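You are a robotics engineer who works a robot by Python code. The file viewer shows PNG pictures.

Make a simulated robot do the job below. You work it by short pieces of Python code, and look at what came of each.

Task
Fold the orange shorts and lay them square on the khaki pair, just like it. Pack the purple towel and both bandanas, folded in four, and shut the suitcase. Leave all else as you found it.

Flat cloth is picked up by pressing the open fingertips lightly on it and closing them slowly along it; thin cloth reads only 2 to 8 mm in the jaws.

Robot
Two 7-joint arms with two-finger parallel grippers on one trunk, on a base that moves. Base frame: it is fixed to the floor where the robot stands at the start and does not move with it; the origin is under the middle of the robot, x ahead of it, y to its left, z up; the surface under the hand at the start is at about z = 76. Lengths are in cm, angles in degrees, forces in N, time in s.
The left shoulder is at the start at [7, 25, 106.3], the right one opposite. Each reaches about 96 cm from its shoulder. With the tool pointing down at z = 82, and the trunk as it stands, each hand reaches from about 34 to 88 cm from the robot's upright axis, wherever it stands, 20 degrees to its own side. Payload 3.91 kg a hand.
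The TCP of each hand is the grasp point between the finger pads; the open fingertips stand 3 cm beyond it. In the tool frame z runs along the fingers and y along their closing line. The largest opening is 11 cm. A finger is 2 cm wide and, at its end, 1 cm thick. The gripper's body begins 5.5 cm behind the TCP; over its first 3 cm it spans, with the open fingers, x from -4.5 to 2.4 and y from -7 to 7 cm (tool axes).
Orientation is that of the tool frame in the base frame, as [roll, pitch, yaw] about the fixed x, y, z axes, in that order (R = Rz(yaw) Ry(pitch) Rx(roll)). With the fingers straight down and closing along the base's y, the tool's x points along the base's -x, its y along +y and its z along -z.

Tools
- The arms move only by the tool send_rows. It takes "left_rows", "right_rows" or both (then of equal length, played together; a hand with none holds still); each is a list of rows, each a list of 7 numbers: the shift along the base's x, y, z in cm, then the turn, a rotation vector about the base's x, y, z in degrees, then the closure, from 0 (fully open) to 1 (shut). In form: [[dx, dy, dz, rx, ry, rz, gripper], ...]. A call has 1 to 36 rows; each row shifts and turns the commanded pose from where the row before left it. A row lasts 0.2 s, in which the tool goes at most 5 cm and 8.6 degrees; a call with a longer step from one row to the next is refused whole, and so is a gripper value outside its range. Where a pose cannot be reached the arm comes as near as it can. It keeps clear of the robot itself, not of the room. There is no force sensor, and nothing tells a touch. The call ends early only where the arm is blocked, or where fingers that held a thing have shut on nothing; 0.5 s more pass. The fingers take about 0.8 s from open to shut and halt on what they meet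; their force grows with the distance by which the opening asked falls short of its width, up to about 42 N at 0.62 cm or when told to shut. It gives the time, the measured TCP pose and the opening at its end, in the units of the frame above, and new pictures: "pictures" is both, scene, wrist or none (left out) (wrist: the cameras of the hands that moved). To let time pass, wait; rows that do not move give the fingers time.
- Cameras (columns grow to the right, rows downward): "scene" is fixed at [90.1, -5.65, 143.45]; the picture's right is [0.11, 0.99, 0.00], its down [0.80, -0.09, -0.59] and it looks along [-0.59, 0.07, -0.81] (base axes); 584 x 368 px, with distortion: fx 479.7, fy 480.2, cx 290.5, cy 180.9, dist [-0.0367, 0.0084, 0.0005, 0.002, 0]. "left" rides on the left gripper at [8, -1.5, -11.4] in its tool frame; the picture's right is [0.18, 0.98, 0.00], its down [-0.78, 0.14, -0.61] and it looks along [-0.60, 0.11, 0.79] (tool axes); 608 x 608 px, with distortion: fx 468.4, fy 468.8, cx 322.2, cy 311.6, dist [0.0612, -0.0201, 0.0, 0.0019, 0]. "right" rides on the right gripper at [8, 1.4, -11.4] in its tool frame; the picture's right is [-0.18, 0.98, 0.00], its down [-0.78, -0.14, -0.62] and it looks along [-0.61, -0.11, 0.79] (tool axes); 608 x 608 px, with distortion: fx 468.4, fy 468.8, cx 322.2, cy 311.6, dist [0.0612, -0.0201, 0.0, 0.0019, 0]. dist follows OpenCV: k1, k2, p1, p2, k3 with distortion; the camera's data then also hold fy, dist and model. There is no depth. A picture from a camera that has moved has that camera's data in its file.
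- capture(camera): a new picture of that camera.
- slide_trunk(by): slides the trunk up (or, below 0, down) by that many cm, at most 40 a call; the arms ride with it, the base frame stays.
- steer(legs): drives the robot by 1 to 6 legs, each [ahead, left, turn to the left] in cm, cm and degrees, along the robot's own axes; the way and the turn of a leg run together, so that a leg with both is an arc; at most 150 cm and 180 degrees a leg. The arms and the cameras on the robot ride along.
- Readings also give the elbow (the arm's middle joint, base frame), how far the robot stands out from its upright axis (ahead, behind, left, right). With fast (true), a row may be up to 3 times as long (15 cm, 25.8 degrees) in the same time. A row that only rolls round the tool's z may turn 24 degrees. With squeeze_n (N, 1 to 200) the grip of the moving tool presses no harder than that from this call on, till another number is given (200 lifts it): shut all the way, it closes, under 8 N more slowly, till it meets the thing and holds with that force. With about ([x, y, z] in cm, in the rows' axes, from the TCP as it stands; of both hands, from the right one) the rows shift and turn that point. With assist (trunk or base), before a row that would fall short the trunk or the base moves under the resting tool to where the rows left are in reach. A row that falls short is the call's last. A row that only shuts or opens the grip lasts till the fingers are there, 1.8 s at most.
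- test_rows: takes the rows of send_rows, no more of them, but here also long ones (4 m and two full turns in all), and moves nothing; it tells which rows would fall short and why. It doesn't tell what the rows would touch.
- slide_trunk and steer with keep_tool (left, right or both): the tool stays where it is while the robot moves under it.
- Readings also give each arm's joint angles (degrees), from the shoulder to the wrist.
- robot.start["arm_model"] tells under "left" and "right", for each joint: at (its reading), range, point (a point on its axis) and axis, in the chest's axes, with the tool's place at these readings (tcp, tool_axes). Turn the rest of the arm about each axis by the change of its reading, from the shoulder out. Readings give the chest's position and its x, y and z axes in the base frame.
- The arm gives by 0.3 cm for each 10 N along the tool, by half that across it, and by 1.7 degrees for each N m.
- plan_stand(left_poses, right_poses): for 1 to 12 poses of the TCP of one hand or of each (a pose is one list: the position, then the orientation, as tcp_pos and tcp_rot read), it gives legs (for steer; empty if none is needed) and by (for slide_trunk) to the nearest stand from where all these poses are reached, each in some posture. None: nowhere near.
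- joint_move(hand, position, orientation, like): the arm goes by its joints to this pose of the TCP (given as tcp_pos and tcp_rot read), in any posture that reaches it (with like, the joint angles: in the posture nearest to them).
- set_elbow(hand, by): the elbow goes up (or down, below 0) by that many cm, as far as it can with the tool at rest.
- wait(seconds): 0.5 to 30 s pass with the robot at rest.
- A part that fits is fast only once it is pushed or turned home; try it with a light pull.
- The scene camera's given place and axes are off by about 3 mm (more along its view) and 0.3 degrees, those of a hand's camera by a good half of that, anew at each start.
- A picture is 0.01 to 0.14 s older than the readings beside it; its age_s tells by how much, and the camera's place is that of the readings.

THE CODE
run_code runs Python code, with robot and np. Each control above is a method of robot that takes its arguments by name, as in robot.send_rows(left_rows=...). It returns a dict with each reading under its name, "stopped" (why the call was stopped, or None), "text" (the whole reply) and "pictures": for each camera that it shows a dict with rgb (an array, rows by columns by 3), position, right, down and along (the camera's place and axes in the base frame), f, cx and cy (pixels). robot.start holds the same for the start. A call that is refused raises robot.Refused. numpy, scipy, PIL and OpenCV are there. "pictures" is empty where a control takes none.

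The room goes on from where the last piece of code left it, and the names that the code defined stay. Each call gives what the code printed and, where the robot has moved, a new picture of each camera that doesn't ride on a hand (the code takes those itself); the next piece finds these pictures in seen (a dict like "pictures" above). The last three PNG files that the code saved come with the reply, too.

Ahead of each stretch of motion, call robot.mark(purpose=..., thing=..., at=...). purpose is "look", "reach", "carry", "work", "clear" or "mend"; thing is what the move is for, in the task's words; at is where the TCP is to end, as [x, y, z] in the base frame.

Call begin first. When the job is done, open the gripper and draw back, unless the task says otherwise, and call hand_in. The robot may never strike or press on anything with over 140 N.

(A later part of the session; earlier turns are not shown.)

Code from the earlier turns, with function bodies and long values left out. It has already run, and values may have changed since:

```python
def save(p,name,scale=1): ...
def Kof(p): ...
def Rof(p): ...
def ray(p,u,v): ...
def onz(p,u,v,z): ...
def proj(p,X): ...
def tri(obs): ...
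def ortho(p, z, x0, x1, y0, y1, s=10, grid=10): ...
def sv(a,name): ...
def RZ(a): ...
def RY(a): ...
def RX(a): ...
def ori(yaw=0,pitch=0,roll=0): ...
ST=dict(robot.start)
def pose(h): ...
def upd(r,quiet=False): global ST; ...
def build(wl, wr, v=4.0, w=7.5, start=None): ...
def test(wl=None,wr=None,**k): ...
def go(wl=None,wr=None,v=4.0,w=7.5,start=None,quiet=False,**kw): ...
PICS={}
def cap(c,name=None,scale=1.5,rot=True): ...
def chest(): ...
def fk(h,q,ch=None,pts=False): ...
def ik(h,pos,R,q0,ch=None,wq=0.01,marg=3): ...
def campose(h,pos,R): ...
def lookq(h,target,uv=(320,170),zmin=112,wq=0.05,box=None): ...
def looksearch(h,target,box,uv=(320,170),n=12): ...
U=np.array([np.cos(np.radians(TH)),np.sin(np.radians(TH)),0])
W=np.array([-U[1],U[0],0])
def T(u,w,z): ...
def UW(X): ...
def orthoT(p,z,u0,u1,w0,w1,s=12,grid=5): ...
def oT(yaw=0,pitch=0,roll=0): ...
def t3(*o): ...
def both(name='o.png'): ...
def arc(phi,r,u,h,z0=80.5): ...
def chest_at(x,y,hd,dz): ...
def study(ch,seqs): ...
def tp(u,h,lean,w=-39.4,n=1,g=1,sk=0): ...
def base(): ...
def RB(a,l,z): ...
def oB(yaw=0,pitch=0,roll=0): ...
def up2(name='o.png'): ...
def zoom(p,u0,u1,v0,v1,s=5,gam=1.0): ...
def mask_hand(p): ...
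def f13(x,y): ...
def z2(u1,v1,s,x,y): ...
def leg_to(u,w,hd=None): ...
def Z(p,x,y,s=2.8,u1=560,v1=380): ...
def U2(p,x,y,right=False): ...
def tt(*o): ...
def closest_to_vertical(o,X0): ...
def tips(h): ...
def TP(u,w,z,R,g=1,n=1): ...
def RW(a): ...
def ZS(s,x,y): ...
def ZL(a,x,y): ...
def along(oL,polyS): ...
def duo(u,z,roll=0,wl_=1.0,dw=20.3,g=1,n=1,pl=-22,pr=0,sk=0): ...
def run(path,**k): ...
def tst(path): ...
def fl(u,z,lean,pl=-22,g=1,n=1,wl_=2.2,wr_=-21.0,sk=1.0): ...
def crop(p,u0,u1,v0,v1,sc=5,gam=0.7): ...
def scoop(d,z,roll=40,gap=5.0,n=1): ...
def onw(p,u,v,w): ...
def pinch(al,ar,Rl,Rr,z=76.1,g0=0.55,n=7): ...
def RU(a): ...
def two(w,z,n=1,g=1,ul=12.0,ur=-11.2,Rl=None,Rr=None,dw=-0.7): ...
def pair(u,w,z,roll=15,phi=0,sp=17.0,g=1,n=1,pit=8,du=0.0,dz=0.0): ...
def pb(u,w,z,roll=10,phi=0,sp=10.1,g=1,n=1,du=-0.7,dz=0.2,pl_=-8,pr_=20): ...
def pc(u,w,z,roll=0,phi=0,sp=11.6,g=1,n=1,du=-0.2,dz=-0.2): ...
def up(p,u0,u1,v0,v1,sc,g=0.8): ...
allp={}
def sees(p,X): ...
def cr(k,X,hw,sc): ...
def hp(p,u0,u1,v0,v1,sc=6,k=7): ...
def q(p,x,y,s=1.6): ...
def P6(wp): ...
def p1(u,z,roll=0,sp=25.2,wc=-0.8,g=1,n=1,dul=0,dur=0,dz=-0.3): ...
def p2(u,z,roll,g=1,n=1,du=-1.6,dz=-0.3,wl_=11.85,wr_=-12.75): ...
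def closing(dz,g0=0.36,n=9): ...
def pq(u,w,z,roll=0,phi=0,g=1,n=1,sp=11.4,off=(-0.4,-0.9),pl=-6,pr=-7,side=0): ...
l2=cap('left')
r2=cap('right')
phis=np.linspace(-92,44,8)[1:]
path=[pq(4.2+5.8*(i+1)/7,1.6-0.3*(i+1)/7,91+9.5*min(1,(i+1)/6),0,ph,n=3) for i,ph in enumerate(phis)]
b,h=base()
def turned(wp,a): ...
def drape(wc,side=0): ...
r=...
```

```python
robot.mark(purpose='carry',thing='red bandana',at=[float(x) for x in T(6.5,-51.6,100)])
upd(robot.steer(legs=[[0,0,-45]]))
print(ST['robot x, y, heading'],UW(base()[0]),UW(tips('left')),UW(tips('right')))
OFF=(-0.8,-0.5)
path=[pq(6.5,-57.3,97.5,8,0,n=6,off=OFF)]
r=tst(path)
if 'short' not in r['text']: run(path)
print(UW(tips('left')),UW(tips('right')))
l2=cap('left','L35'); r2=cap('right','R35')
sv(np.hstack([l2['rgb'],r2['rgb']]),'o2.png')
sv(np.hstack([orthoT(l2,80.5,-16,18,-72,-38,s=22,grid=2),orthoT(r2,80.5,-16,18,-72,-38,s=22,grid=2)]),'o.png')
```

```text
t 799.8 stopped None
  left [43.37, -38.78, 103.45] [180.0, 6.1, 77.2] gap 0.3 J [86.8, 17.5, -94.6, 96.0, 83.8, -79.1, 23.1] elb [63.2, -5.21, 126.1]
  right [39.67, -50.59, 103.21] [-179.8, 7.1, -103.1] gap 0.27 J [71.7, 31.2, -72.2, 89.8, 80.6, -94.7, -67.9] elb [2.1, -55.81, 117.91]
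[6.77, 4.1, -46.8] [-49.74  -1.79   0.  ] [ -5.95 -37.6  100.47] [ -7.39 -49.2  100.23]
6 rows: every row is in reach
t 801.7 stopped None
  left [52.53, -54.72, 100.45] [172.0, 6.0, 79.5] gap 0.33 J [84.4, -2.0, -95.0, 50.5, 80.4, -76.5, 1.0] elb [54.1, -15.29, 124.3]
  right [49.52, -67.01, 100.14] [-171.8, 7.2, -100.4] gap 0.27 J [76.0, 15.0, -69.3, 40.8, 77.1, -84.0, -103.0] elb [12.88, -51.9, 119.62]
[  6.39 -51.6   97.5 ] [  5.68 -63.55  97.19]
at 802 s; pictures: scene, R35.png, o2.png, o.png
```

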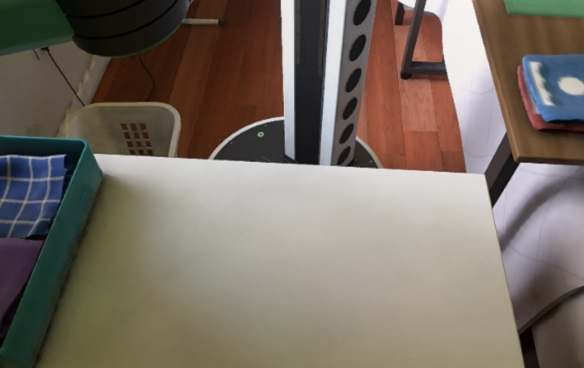

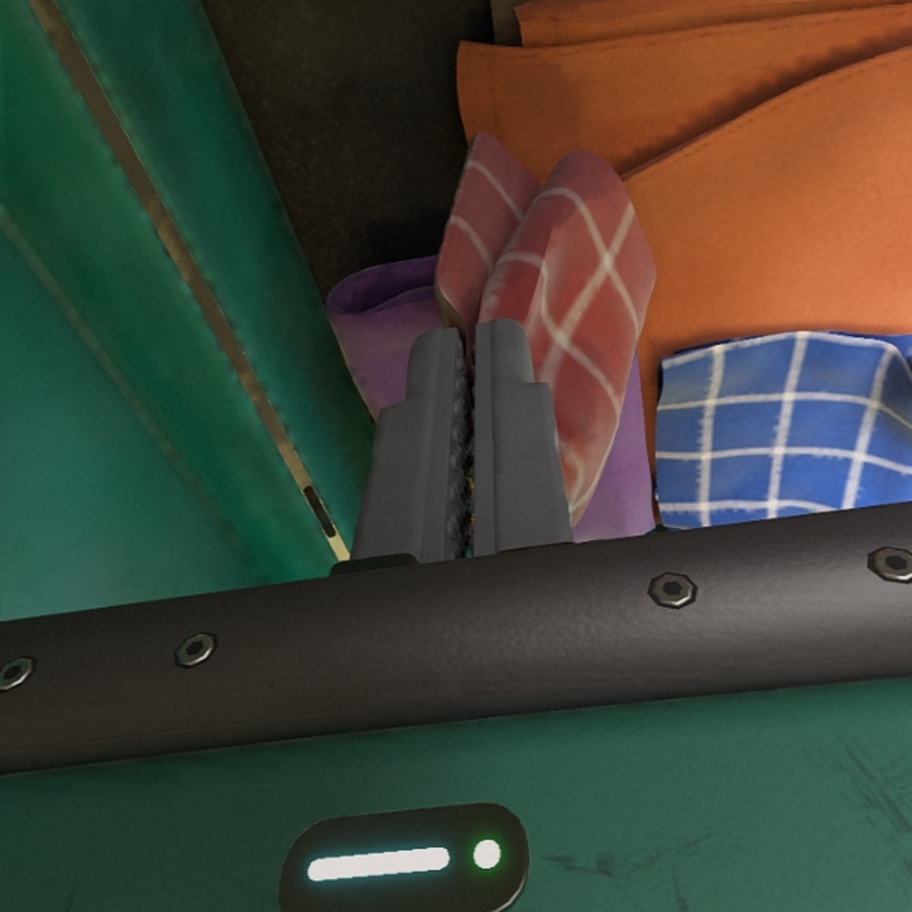

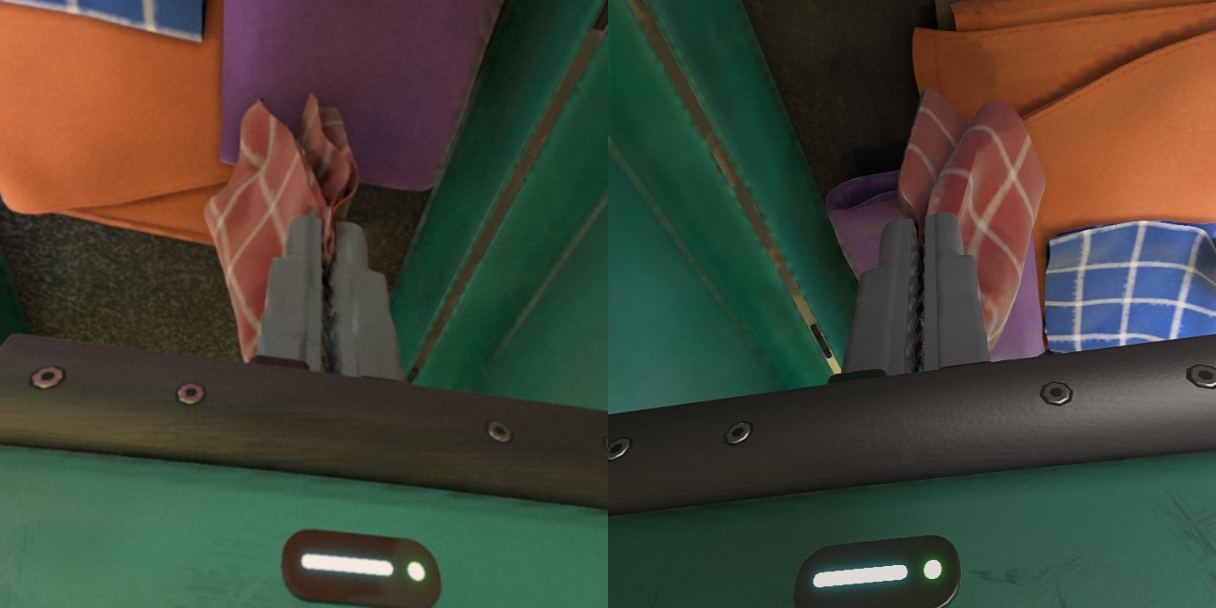

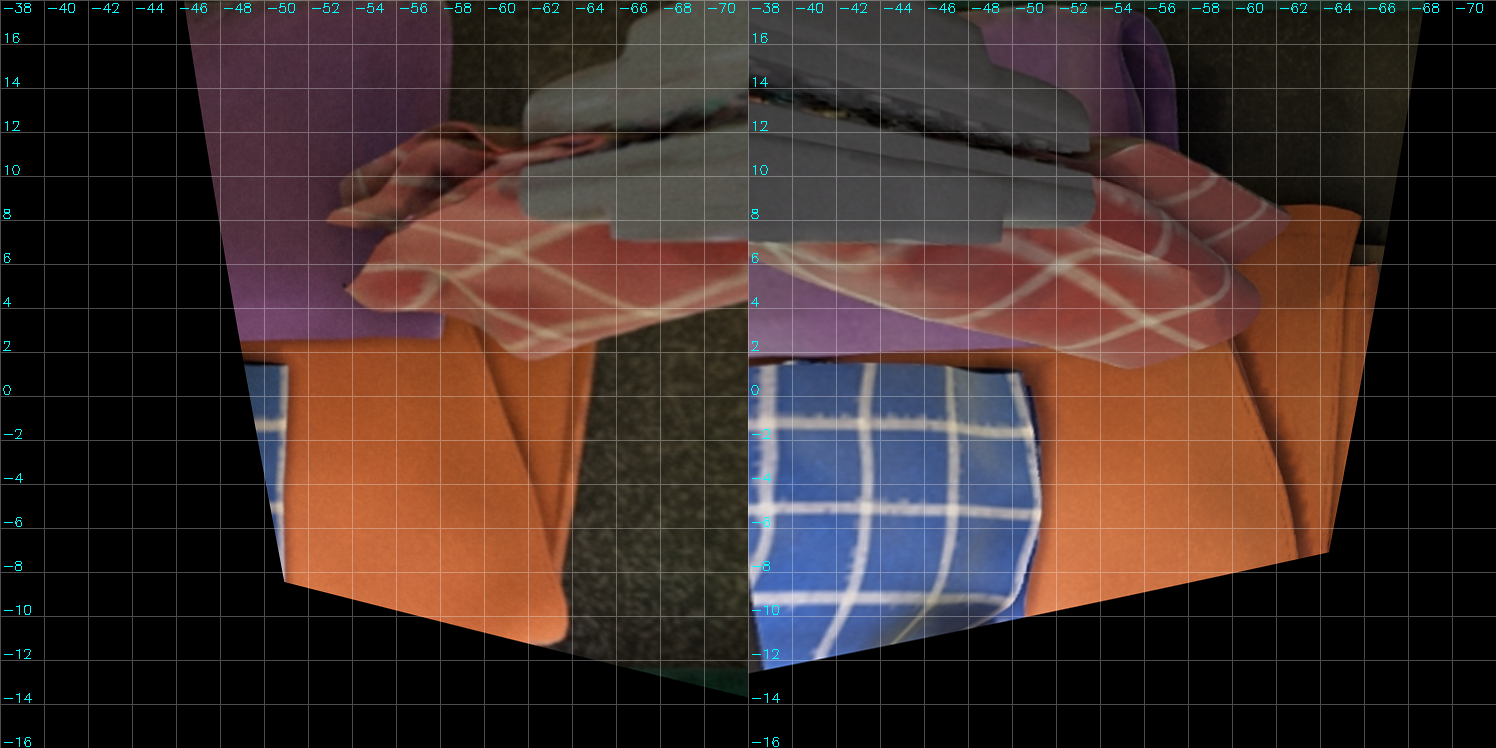

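```python
wc=-58.0
robot.mark(purpose='carry',thing='red bandana',at=[float(x) for x in T(-10.4,-52.3,85.8)])
path=[pq(6.3,wc,94.6,14,n=2,off=OFF),pq(4.0,wc,92.6,18,n=3,off=OFF),pq(0.7,wc,90.8,22,n=3,off=OFF),pq(-3.2,wc,88.5,26,n=3,off=OFF),pq(-6.6,wc,85.8,30,n=3,off=OFF),pq(-8.6,wc,83.3,32,n=3,off=OFF)]
r=tst(path)
if 'short' not in r['text']: run(path)
print(UW(tips('left')),UW(tips('right')))
l2=cap('left'); r2=cap('right')
sv(np.hstack([l2['rgb'],r2['rgb']]),'o2.png')
sv(np.hstack([orthoT(l2,81.5,-18,10,-70,-42,s=26,grid=2),orthoT(r2,81.5,-18,10,-70,-42,s=26,grid=2)]),'o.png')
```

```text
17 rows: every row is in reach
t 806.4 stopped None
  left [36.47, -52.53, 85.8] [148.1, 5.8, 79.3] gap 0.33 J [75.1, -17.8, -115.9, 56.3, 56.9, -75.9, 36.5] elb [43.91, -19.78, 118.02]
  right [33.47, -64.6, 85.48] [-148.3, 7.1, -100.6] gap 0.27 J [48.5, 45.4, -65.3, 81.2, 74.0, -48.2, -97.1] elb [-11.39, -53.42, 109.59]
[ -8.63 -52.33  83.27] [ -9.39 -64.16  82.95]
at 806 s; pictures: scene, o2.png, o.png
```

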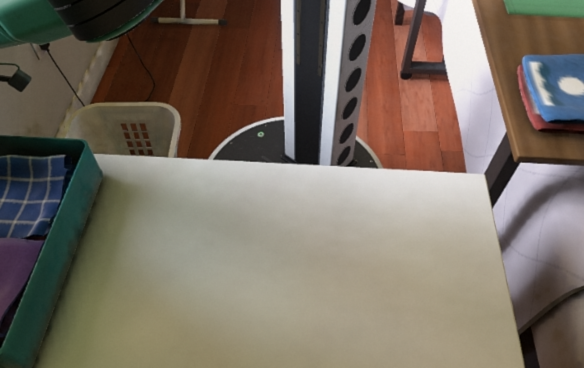

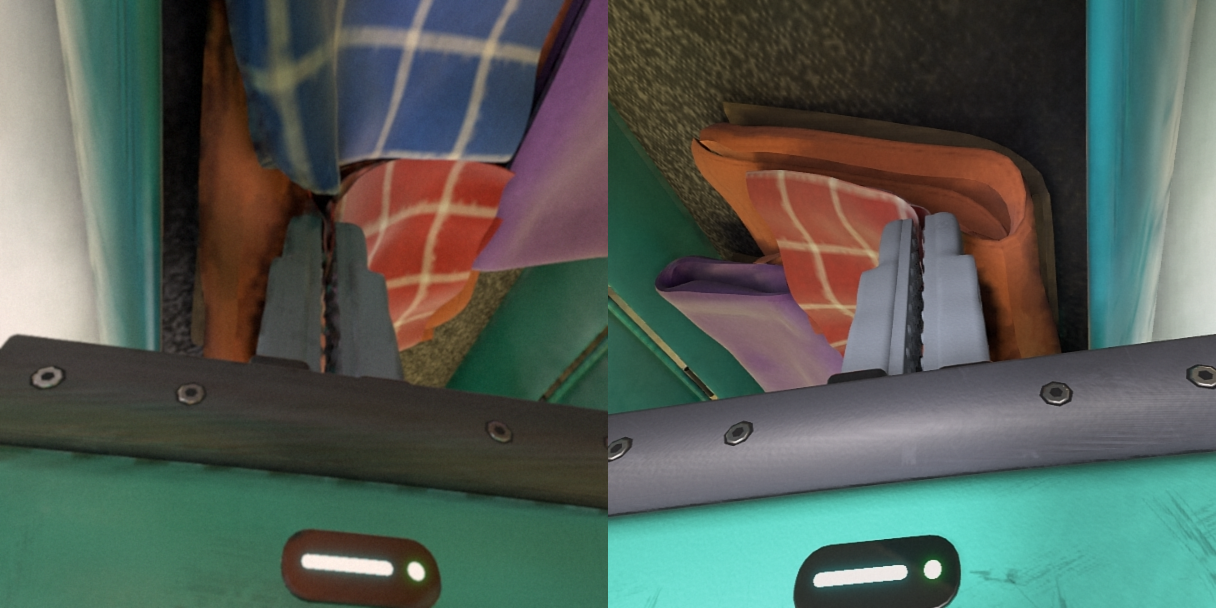

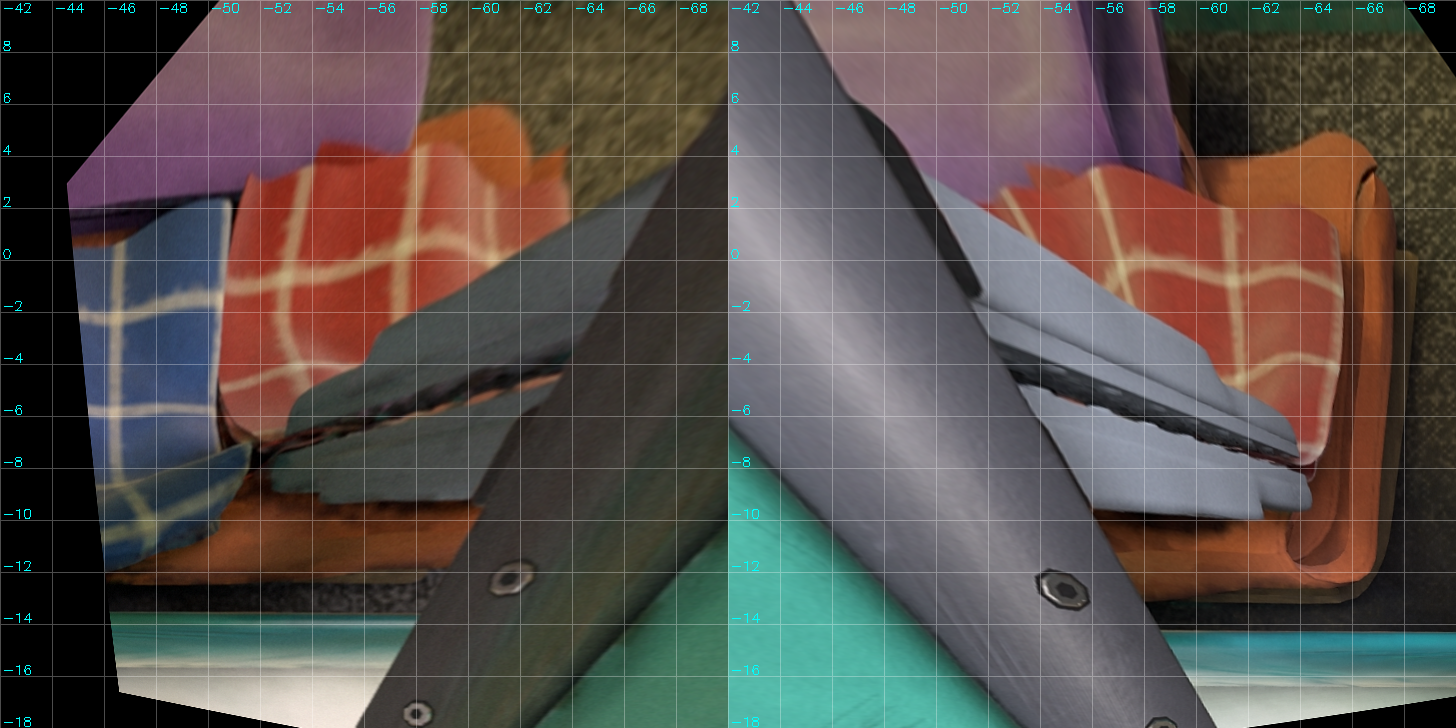

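```python
path=[pq(-9.3,wc,83.2,32,n=2,off=OFF),pq(-9.3,wc,83.3,32,g=0.77,n=3,off=OFF)]
run(path)
robot.mark(purpose='clear',thing='red bandana',at=[float(x) for x in T(-9,-52.3,95)])
path=[pq(-11.7,wc,86.3,32,g=0.77,n=3,off=OFF),pq(-11,wc,89.5,22,g=0.7,n=2,off=OFF),pq(-8.5,wc+3,93,6,g=0.55,n=3,off=OFF,sp=17)]
r=tst(path)
if 'short' not in r['text']: run(path)
print(UW(tips('left')),UW(tips('right')))
l2=cap('left'); r2=cap('right')
sv(np.hstack([l2['rgb'],r2['rgb']]),'o2.png')
sv(np.hstack([orthoT(l2,81.5,-18,10,-70,-32,s=22,grid=2),orthoT(r2,81.5,-18,10,-70,-32,s=22,grid=2)]),'o.png')
```

```text
t 807.8 stopped None
  left [35.87, -52.37, 85.85] [148.1, 6.1, 79.8] gap 2.52 J [75.0, -18.1, -115.7, 56.8, 56.6, -76.5, 37.7] elb [43.7, -19.92, 117.9]
  right [32.71, -64.54, 85.47] [-147.8, 6.9, -100.5] gap 2.55 J [47.8, 46.6, -65.1, 82.4, 73.9, -47.4, -97.1] elb [-12.28, -53.29, 109.69]
8 rows: every row is in reach
t 809.9 stopped None
  left [38.89, -46.93, 96.02] [173.8, 6.4, 79.5] gap 4.98 J [81.4, 2.2, -98.9, 79.1, 74.3, -76.3, 26.6] elb [56.09, -13.2, 122.11]
  right [34.89, -64.73, 95.76] [-174.2, 7.0, -100.5] gap 4.92 J [66.4, 38.3, -70.7, 75.3, 78.3, -83.6, -92.4] elb [-3.39, -56.2, 115.99]
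[ -8.53 -46.45  93.06] [ -9.24 -63.98  92.8 ]
at 810 s; pictures: scene, o2.png, o.png
```

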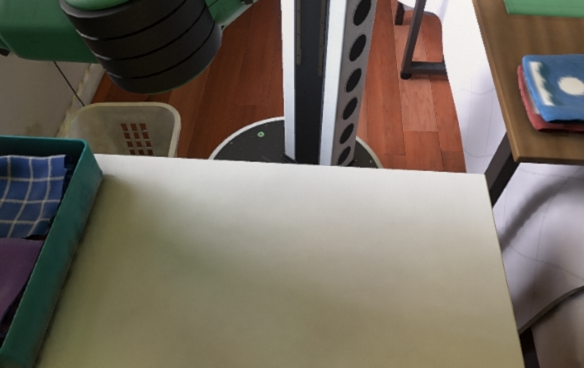

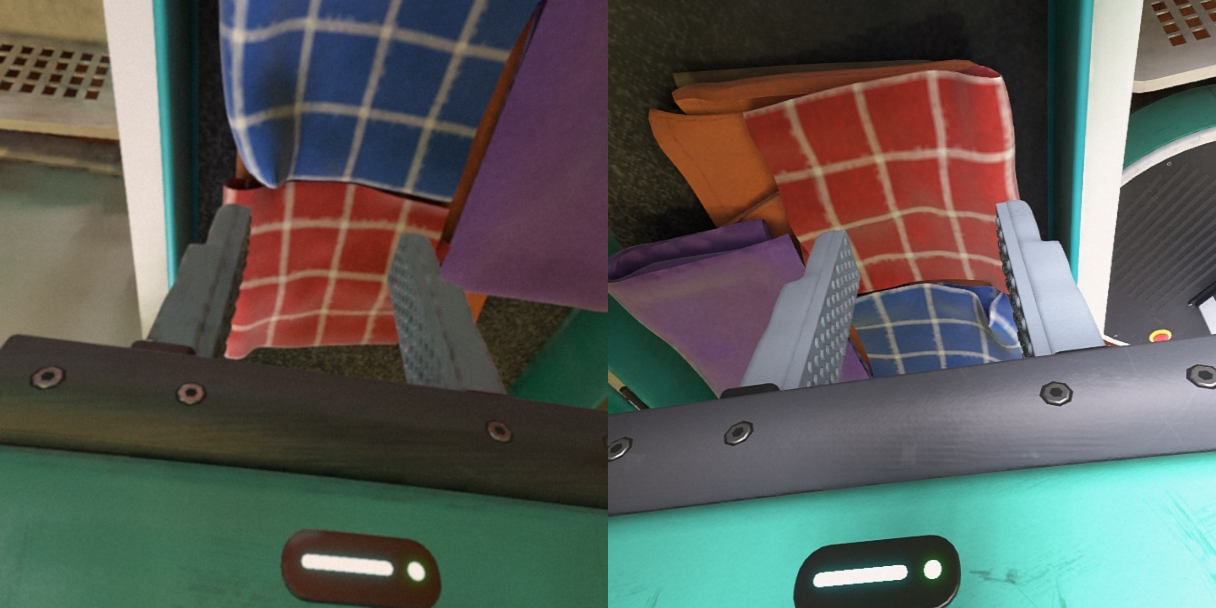

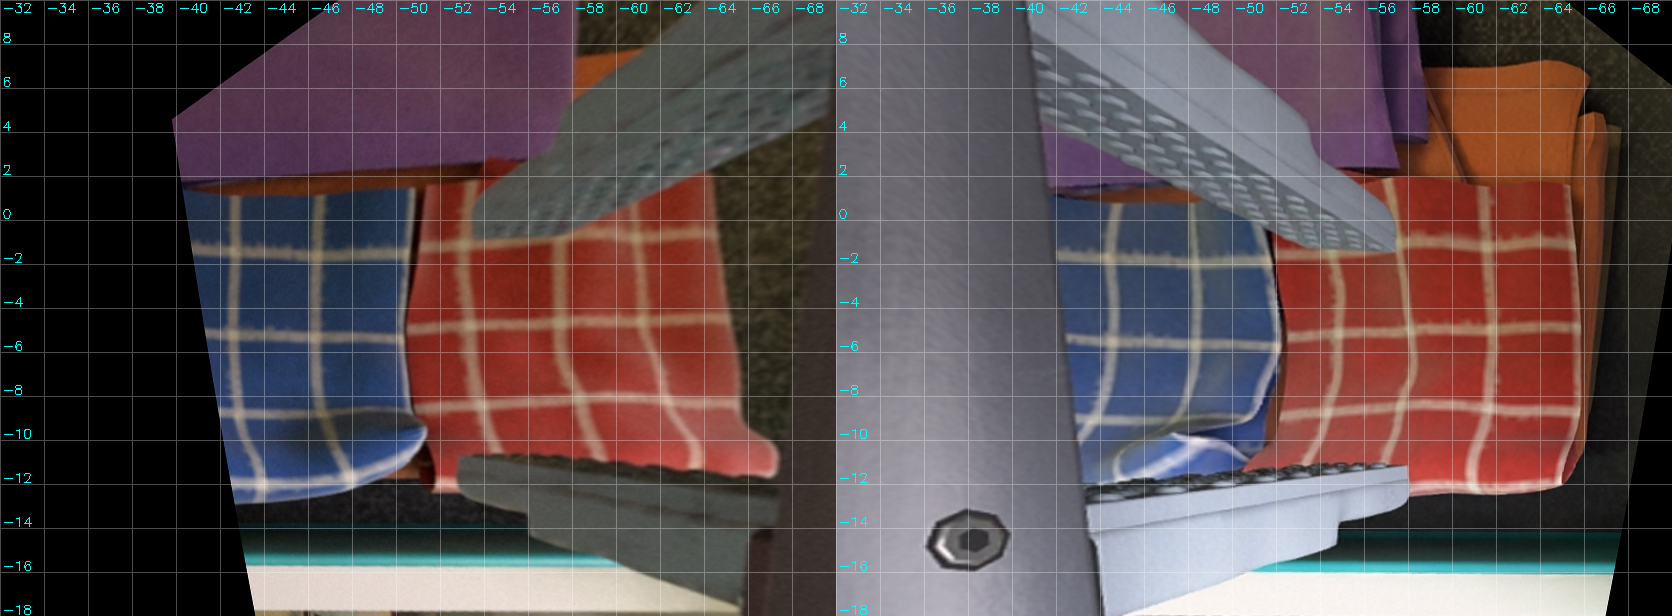

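```python
PICS['L36']=l2; PICS['R36']=r2
sv(np.hstack([crop(l2,190,370,80,260,5,0.6),crop(r2,300,480,200,380,5,0.7)]),'o2.png')
s=cap('scene'); sv(crop(s,0,120,130,260,7,0.7),'o.png')
```

```text
at 810 s; pictures: o2.png, o.png
```

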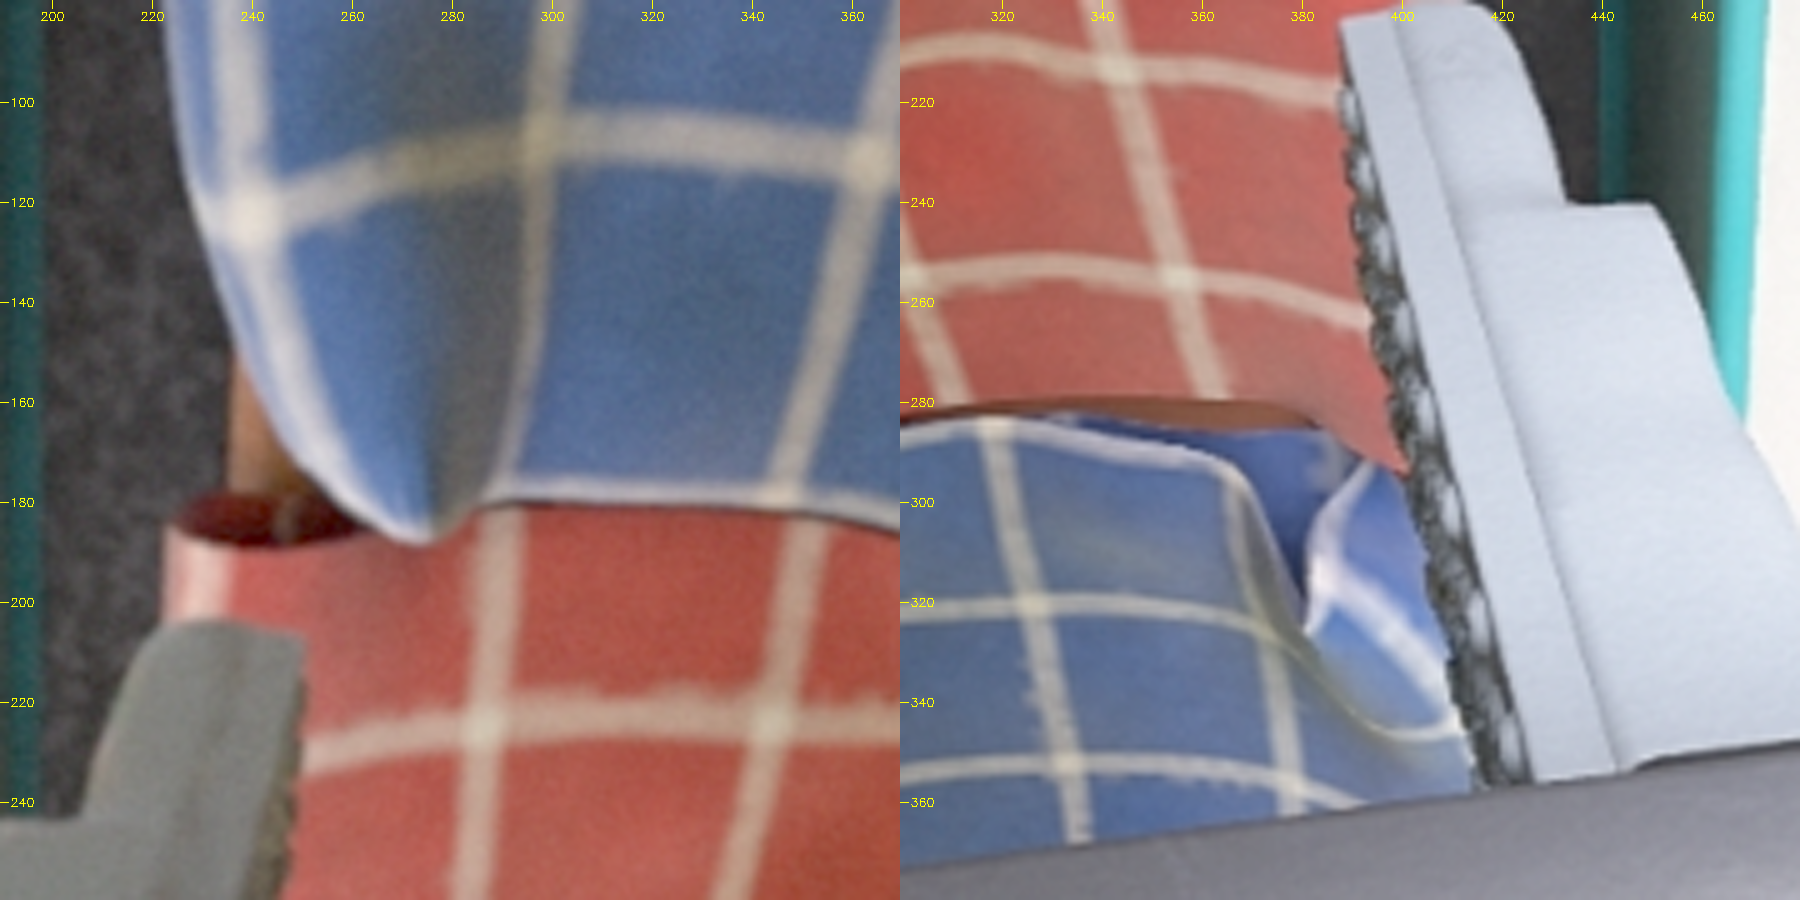

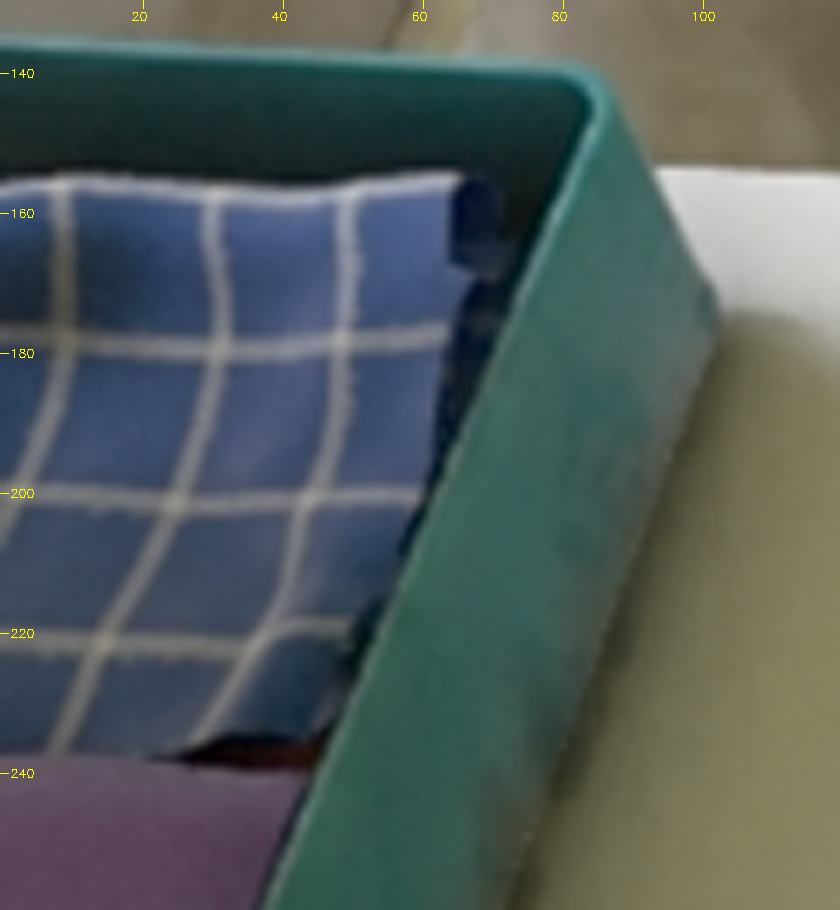

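```python
print('peak',tt((l2,273,188),(r2,381,327)))
print('x mid/line',tt((l2,240,123),(r2,412,344)))
print('x3',tt((l2,297,109),(r2,374,325)))
print('x2',tt((l2,364,112),(r2,326,321)))
print('edge x2',tt((l2,346,179),(r2,318,285)))
print('red x',tt((l2,286,225),(r2,355,255)), tt((l2,344,225),(r2,302,255)))
print('red crease R',tt((l2,230,357),(r2,388,75)))
```

```text
peak (array([ -9.83, -49.91,  84.02]), [0.1, 0.1])
x mid/line (array([-11.77, -47.07,  83.3 ]), [0.13, 0.13])
x3 (array([ -8.94, -46.89,  81.  ]), [0.18, 0.18])
x2 (array([ -5.1 , -46.82,  80.13]), [0.14, 0.14])
edge x2 (array([ -5.23, -50.87,  80.25]), [0.17, 0.17])
red x (array([ -8.52, -54.07,  81.17]), [0.14, 0.14]) (array([ -4.71, -54.  ,  80.51]), [0.2, 0.2])
red crease R (array([-11.51, -65.53,  82.84]), [0.29, 0.29])
at 810 s; pictures: none, as the robot has not moved
```

```python
H=T(28,-60,120)
print([(k,sees(p,H)) for k,p in allp.items() if sees(p,H)])
F=T(-16,-60,81)
print([(k,sees(p,F)) for k,p in allp.items() if sees(p,F)])
ks=['R2','L16','L22','R15','tw4','L15']
ims=[allp[k]['rgb'][::-1,::-1] for k in ks]
sv(np.vstack([np.hstack(ims[:3]),np.hstack(ims[3:])]),'o.png')
```

```text
[('g:p', (array([405., 432.]), 67)), ('g:R2', (array([352., 417.]), 53)), ('R2', (array([352., 417.]), 53)), ('L15', (array([128., 346.]), 158)), ('L22', (array([405., 337.]), 103)), ('tw4', (array([405., 432.]), 67))]
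[('g:p', (array([84., 55.]), 65)), ('g:R1', (array([109.,  61.]), 56)), ('g:L7', (array([ 78., 390.]), 39)), ('g:R7', (array([ 65., 209.]), 30)), ('g:l', (array([158., 352.]), 48)), ('R1', (array([109.,  61.]), 56)), ('L8', (array([133., 332.]), 47)), ('R8', (array([148., 184.]), 38)), ('L15', (array([ 64., 154.]), 130)), ('L22', (array([221., 104.]), 99)), ('tw4', (array([84., 55.]), 65)), ('L30', (array([158., 352.]), 48))]
at 810 s; pictures: o.png
```

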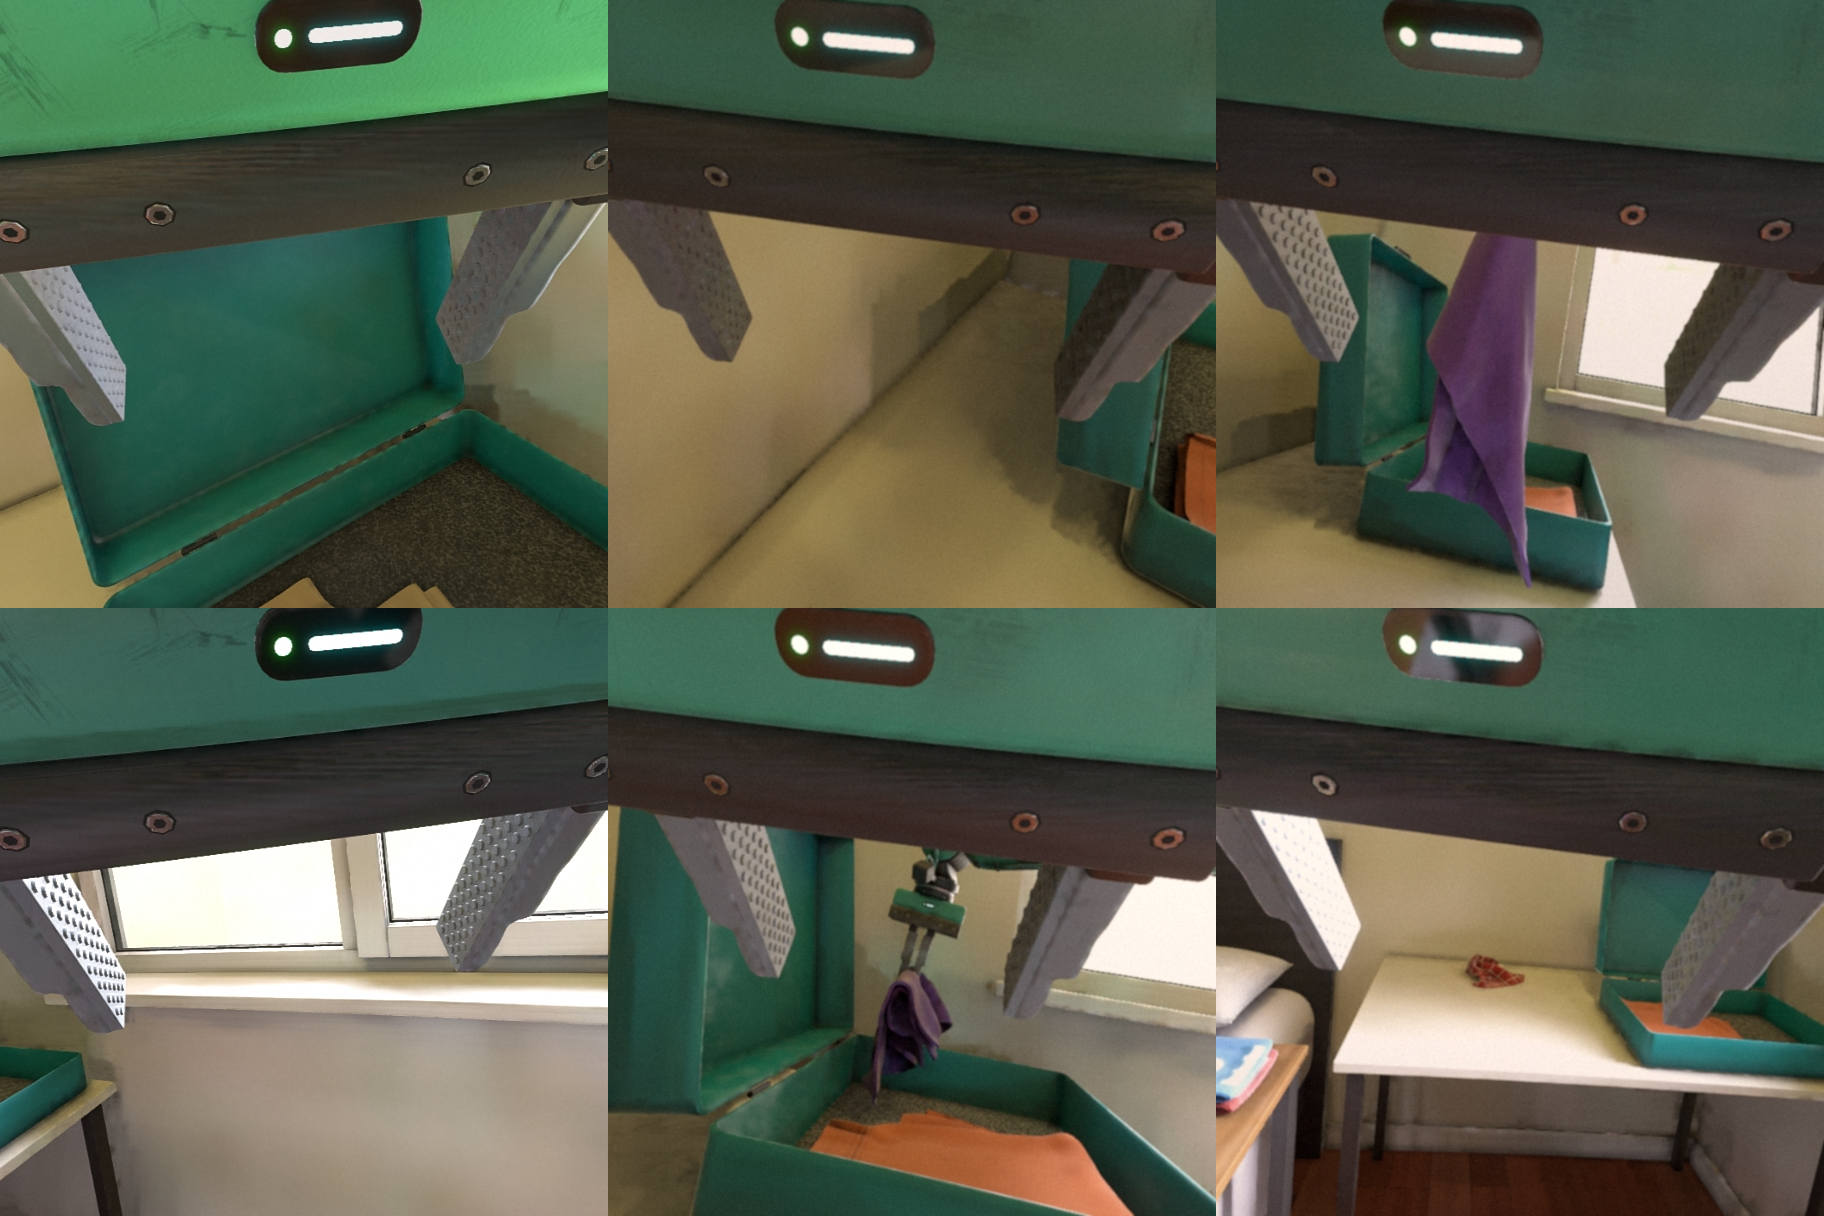

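```python
p=allp['L22']
sv(np.hstack([crop(p,360,520,250,400,6,0.6),crop(allp['L15'],0,240,130,380,4,0.6)[:900]]),'o.png')
for nm,px in {'rim top L':(451,372),'back top L':(499,371),'back bot L':(508,144),'rim bot L':(459,143),'base rim back':(456,131),'base rim front':(214,83)}.items():
    o=UW(p['position']); d=ray(p,*px); d=np.array([d@U,d@W,d[2]]); print(nm,np.round(o+d*(-34.0-o[1])/d[1],1))
for nm,px in {'h1':(430,361),'h2':(414,352)}.items():
    o=UW(p['position']); d=ray(p,*px); d=np.array([d@U,d@W,d[2]]); print(nm,[np.round(o+d*(w_-o[1])/d[1],1) for w_ in(-54,-66)])
```

```text
rim top L [ 27.7 -34.  120.5]
back top L [ 35.5 -34.  119.3]
back bot L [ 29.  -34.   84.9]
rim bot L [ 21.6 -34.   86.1]
base rim back [ 20.8 -34.   84.6]
base rim front [-14.3 -34.   85. ]
h1 [array([ 32.1, -54. , 123.3]), array([ 37.1, -66. , 125.8])]
h2 [array([ 28.4, -54. , 121.9]), array([ 32.9, -66. , 124.2])]
at 810 s; pictures: o.png
```

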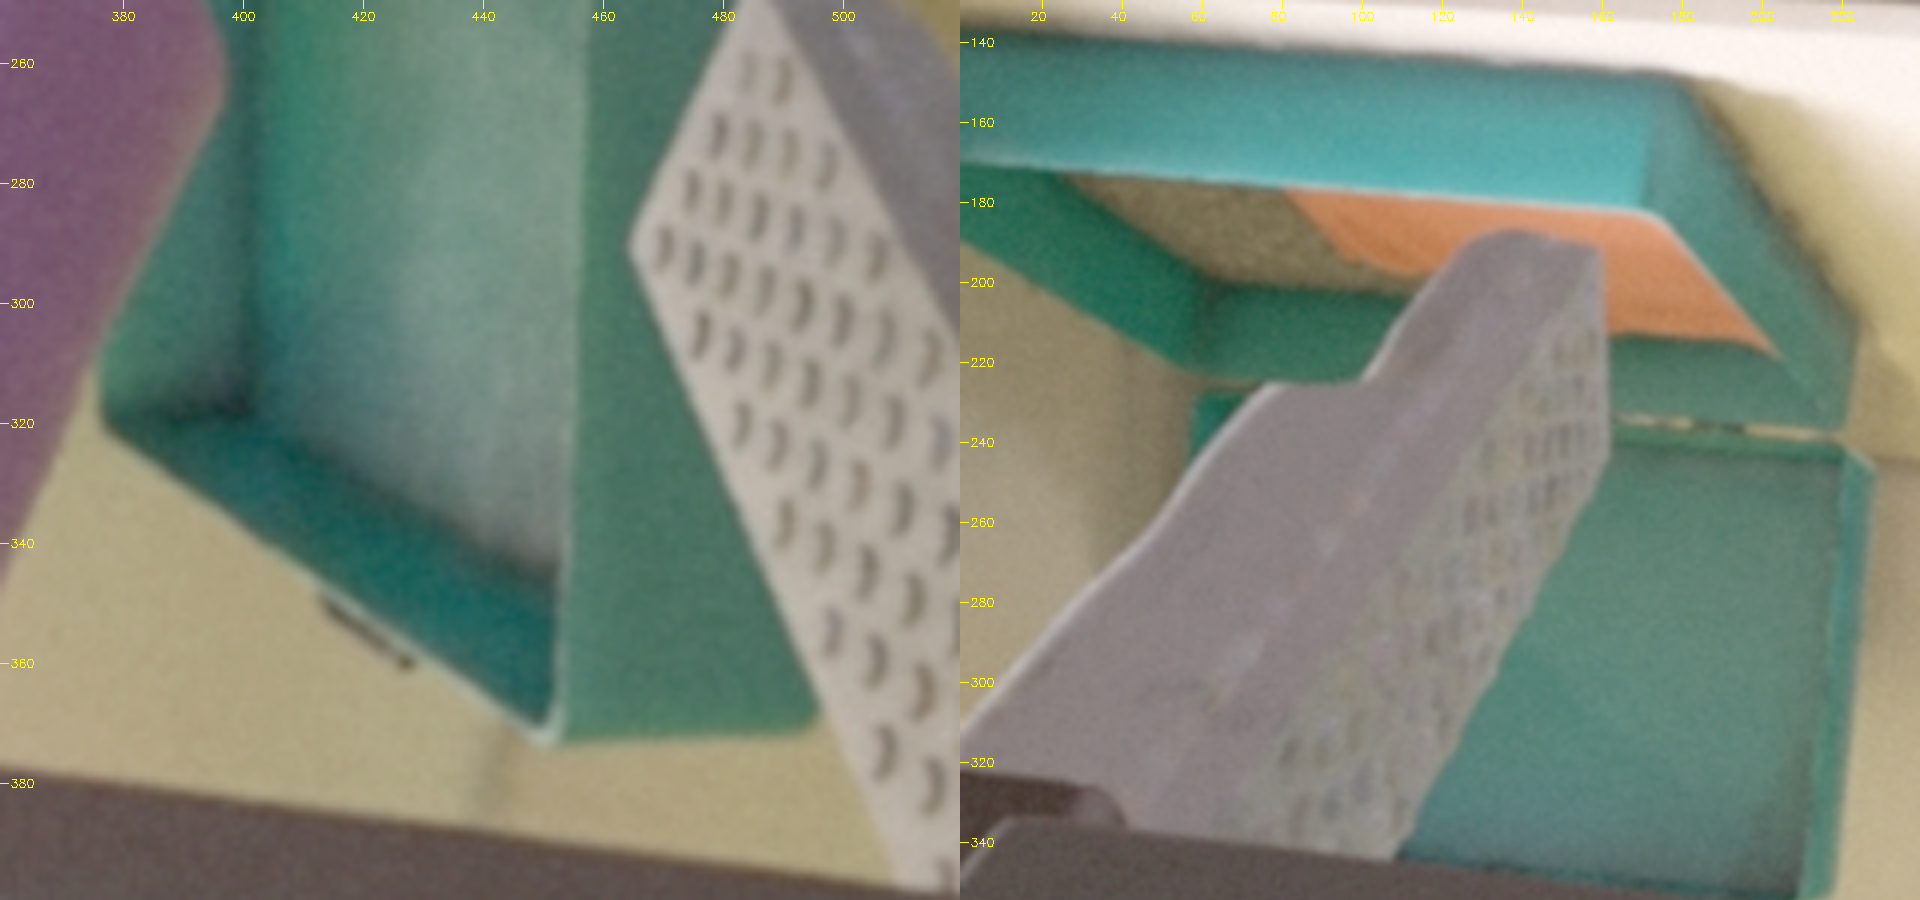

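```python
robot.mark(purpose='work',thing='both bandanas',at=[float(x) for x in T(-11.2,-49,84.3)])
def pp(u,wl_,wr_,z,n,roll=0,zr=0): return (TP(u,wl_,z,oT(-90,-3,roll),0.97,n),TP(u-0.6,wr_,z-0.3+zr,oT(-270,-4,-roll),0.97,n))
path=[pp(-6.8,-48.9,-63.8,86,3),pp(-7.2,-48.9,-63.8,83.4,2),pp(-9.6,-48.9,-63.8,82.9,2),pp(-11.0,-48.9,-63.8,81.0,3),pp(-11.0,-48.9,-63.8,81.0,2),pp(-10.6,-48.9,-63.8,86.5,2)]
r=tst(path)
if 'short' not in r['text']:
    run(path[:5]); print(UW(tips('left')),UW(tips('right')))
    l2=cap('left'); r2=cap('right'); sv(np.hstack([l2['rgb'],r2['rgb']]),'o.png')
    run([path[5],pp(-8.5,-42,-57,88,2)])
    l2=cap('left'); r2=cap('right'); sv(np.hstack([l2['rgb'],r2['rgb']]),'o2.png')
```

```text
14 rows: every row is in reach
t 812.8 stopped None
  left [36.29, -49.16, 83.93] [-179.7, 2.8, 79.3] gap 0.6 J [70.4, -6.4, -101.6, 59.1, 76.7, -69.5, 15.7] elb [50.1, -15.41, 114.8]
  right [32.86, -63.99, 83.6] [-179.7, 3.9, -100.5] gap 0.48 J [59.9, 34.7, -76.3, 68.1, 72.4, -77.1, -94.2] elb [-2.11, -54.4, 111.8]
[-11.02 -48.93  80.93] [-11.66 -63.78  80.61]
t 814.8 stopped None
  left [40.0, -42.73, 91.11] [179.8, 2.9, 79.5] gap 0.39 J [77.2, 6.9, -100.2, 81.3, 77.2, -74.0, 23.6] elb [58.08, -10.41, 119.2]
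  right [36.66, -57.71, 90.8] [179.8, 4.0, -100.6] gap 0.39 J [63.7, 33.3, -75.3, 79.1, 72.6, -85.1, -82.7] elb [-0.48, -54.89, 113.58]
at 815 s; pictures: scene, o.png, o2.png
```

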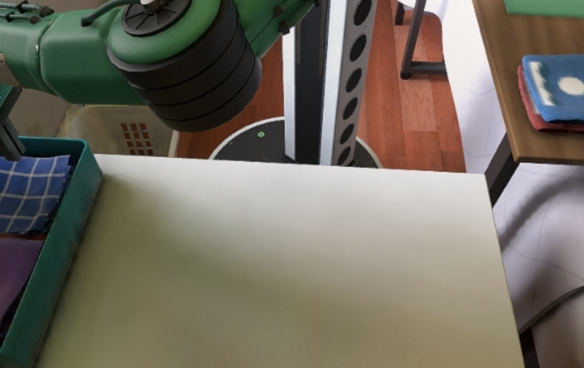

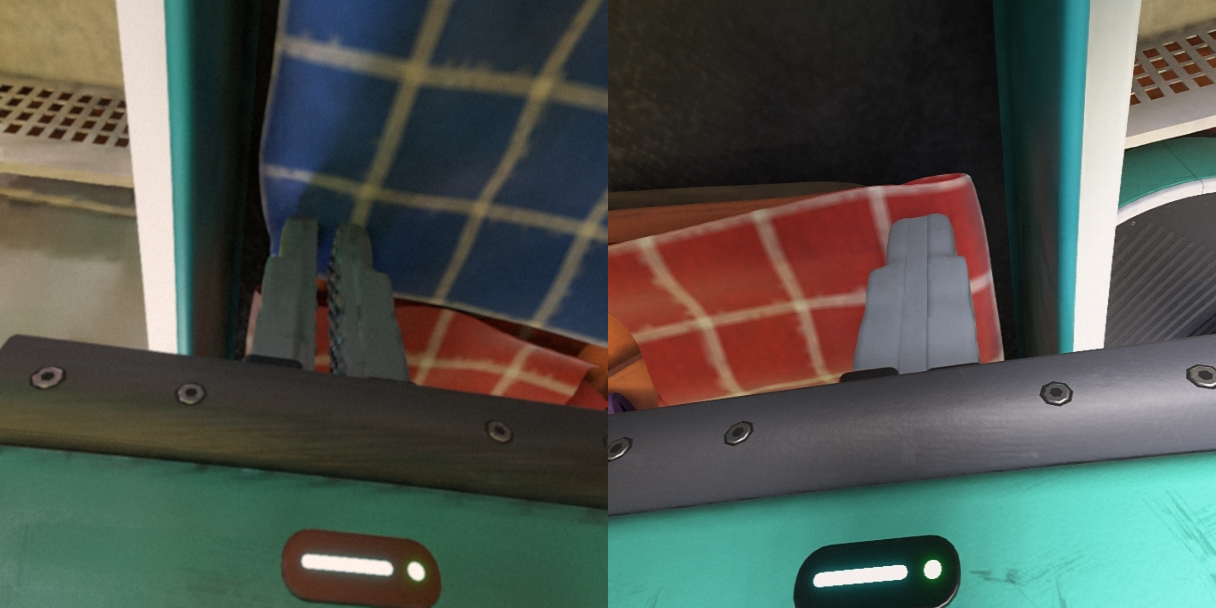

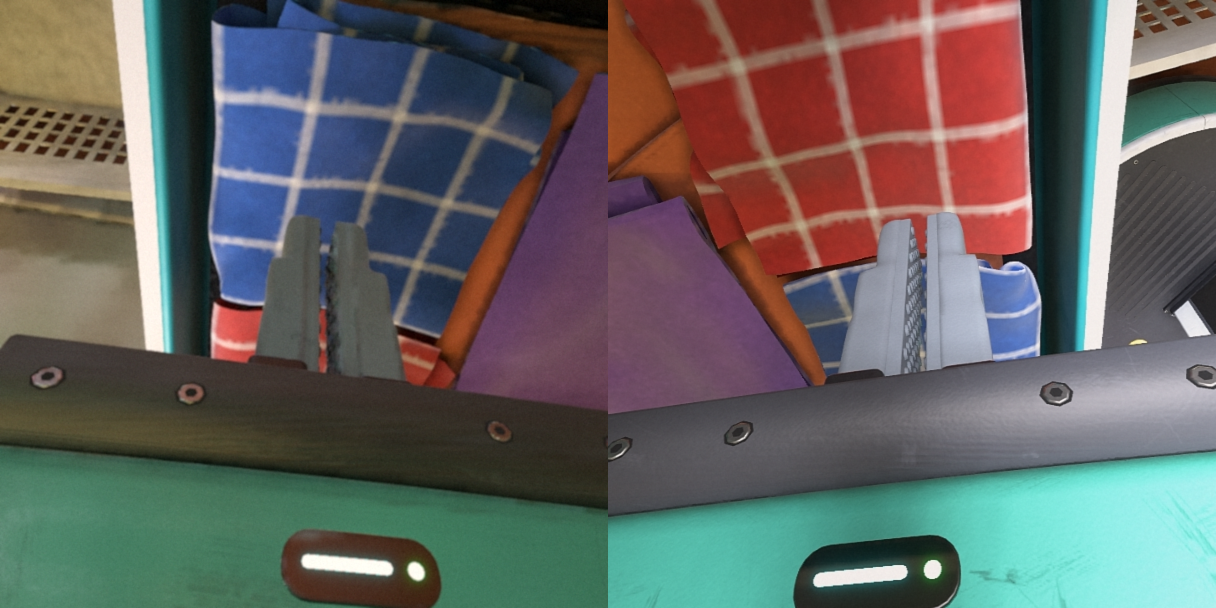

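```python
s=cap('scene')
sv(np.hstack([crop(s,0,120,130,260,6,0.7),crop(l2,170,430,0,260,3,0.7)]),'o.png')
b,h=base()
def tw(wp,a,dz):
    Rz=RZ(-a); return (b+Rz.apply(wp[0]-b)-np.array([0,0,dz]),Rz*wp[1])+tuple(wp[2:])
HG=np.array([19.3,85.0]); RAD=40.2; A0=73.4
def hp_(ang,lean,w=-60,tilt=15,depth=1.5,g=1,n=1,rad=None,hg=None):
    rad=RAD if rad is None else rad; hg=HG if hg is None else hg
    c=hg+rad*np.array([np.cos(np.radians(ang)),np.sin(np.radians(ang))])
    R=RW(-lean)*oT(-270,tilt,0)
    z=R.as_matrix()[:,2]
    return (T(c[0],w,c[1])+(depth-3)*z,R,g,n)
R=hp_(A0,30)[1]; z=R.as_matrix(); print('z',np.round([z[:,2]@U,z[:,2]@W,z[2,2]],2),'y',np.round([z[:,1]@U,z[:,1]@W,z[2,1]],2),'x',np.round([z[:,0]@U,z[:,0]@W,z[2,0]],2))
for a,dz,l0 in [(36,12,40),(42,12,35),(48,12,30),(48,6,35),(54,10,25)]:
    wr=[hp_(A0,l0,depth=-5)]+[hp_(A0+101*f,l0+(80-l0)*f) for f in np.linspace(0,1,8)]
    wr=[tw(TP(-5,-55,118,oT(-270,0,-20)),a,dz)]+[tw(x,a,dz) for x in wr]
    print(a,dz,l0,end=' '); r=test(None,wr)
```

```text
z [ 0.48 -0.26 -0.84] y [-0.87 -0.   -0.5 ] x [-0.13 -0.97  0.22]
36 12 40 43 rows: every row is in reach
42 12 35 45 rows: every row is in reach
48 12 30 46 rows: every row is in reach
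48 6 35 47 rows: right hand would fall short: row 11 (row 11: joint 7 at its end (1 is at the shoulder); short by 4.6 cm and 3.0 degrees; another posture of the arm reaches the last pose; with assist the robot looks for a place from which the rows are in reach)
54 10 25 48 rows: right hand would fall short: row 11 (row 11: the arm would meet the robot's body; short by 7.9 cm and 6.0 degrees; another posture of the arm reaches the last pose; with assist the robot looks for a place from which the rows are in reach)
at 815 s; pictures: scene, o.png
```

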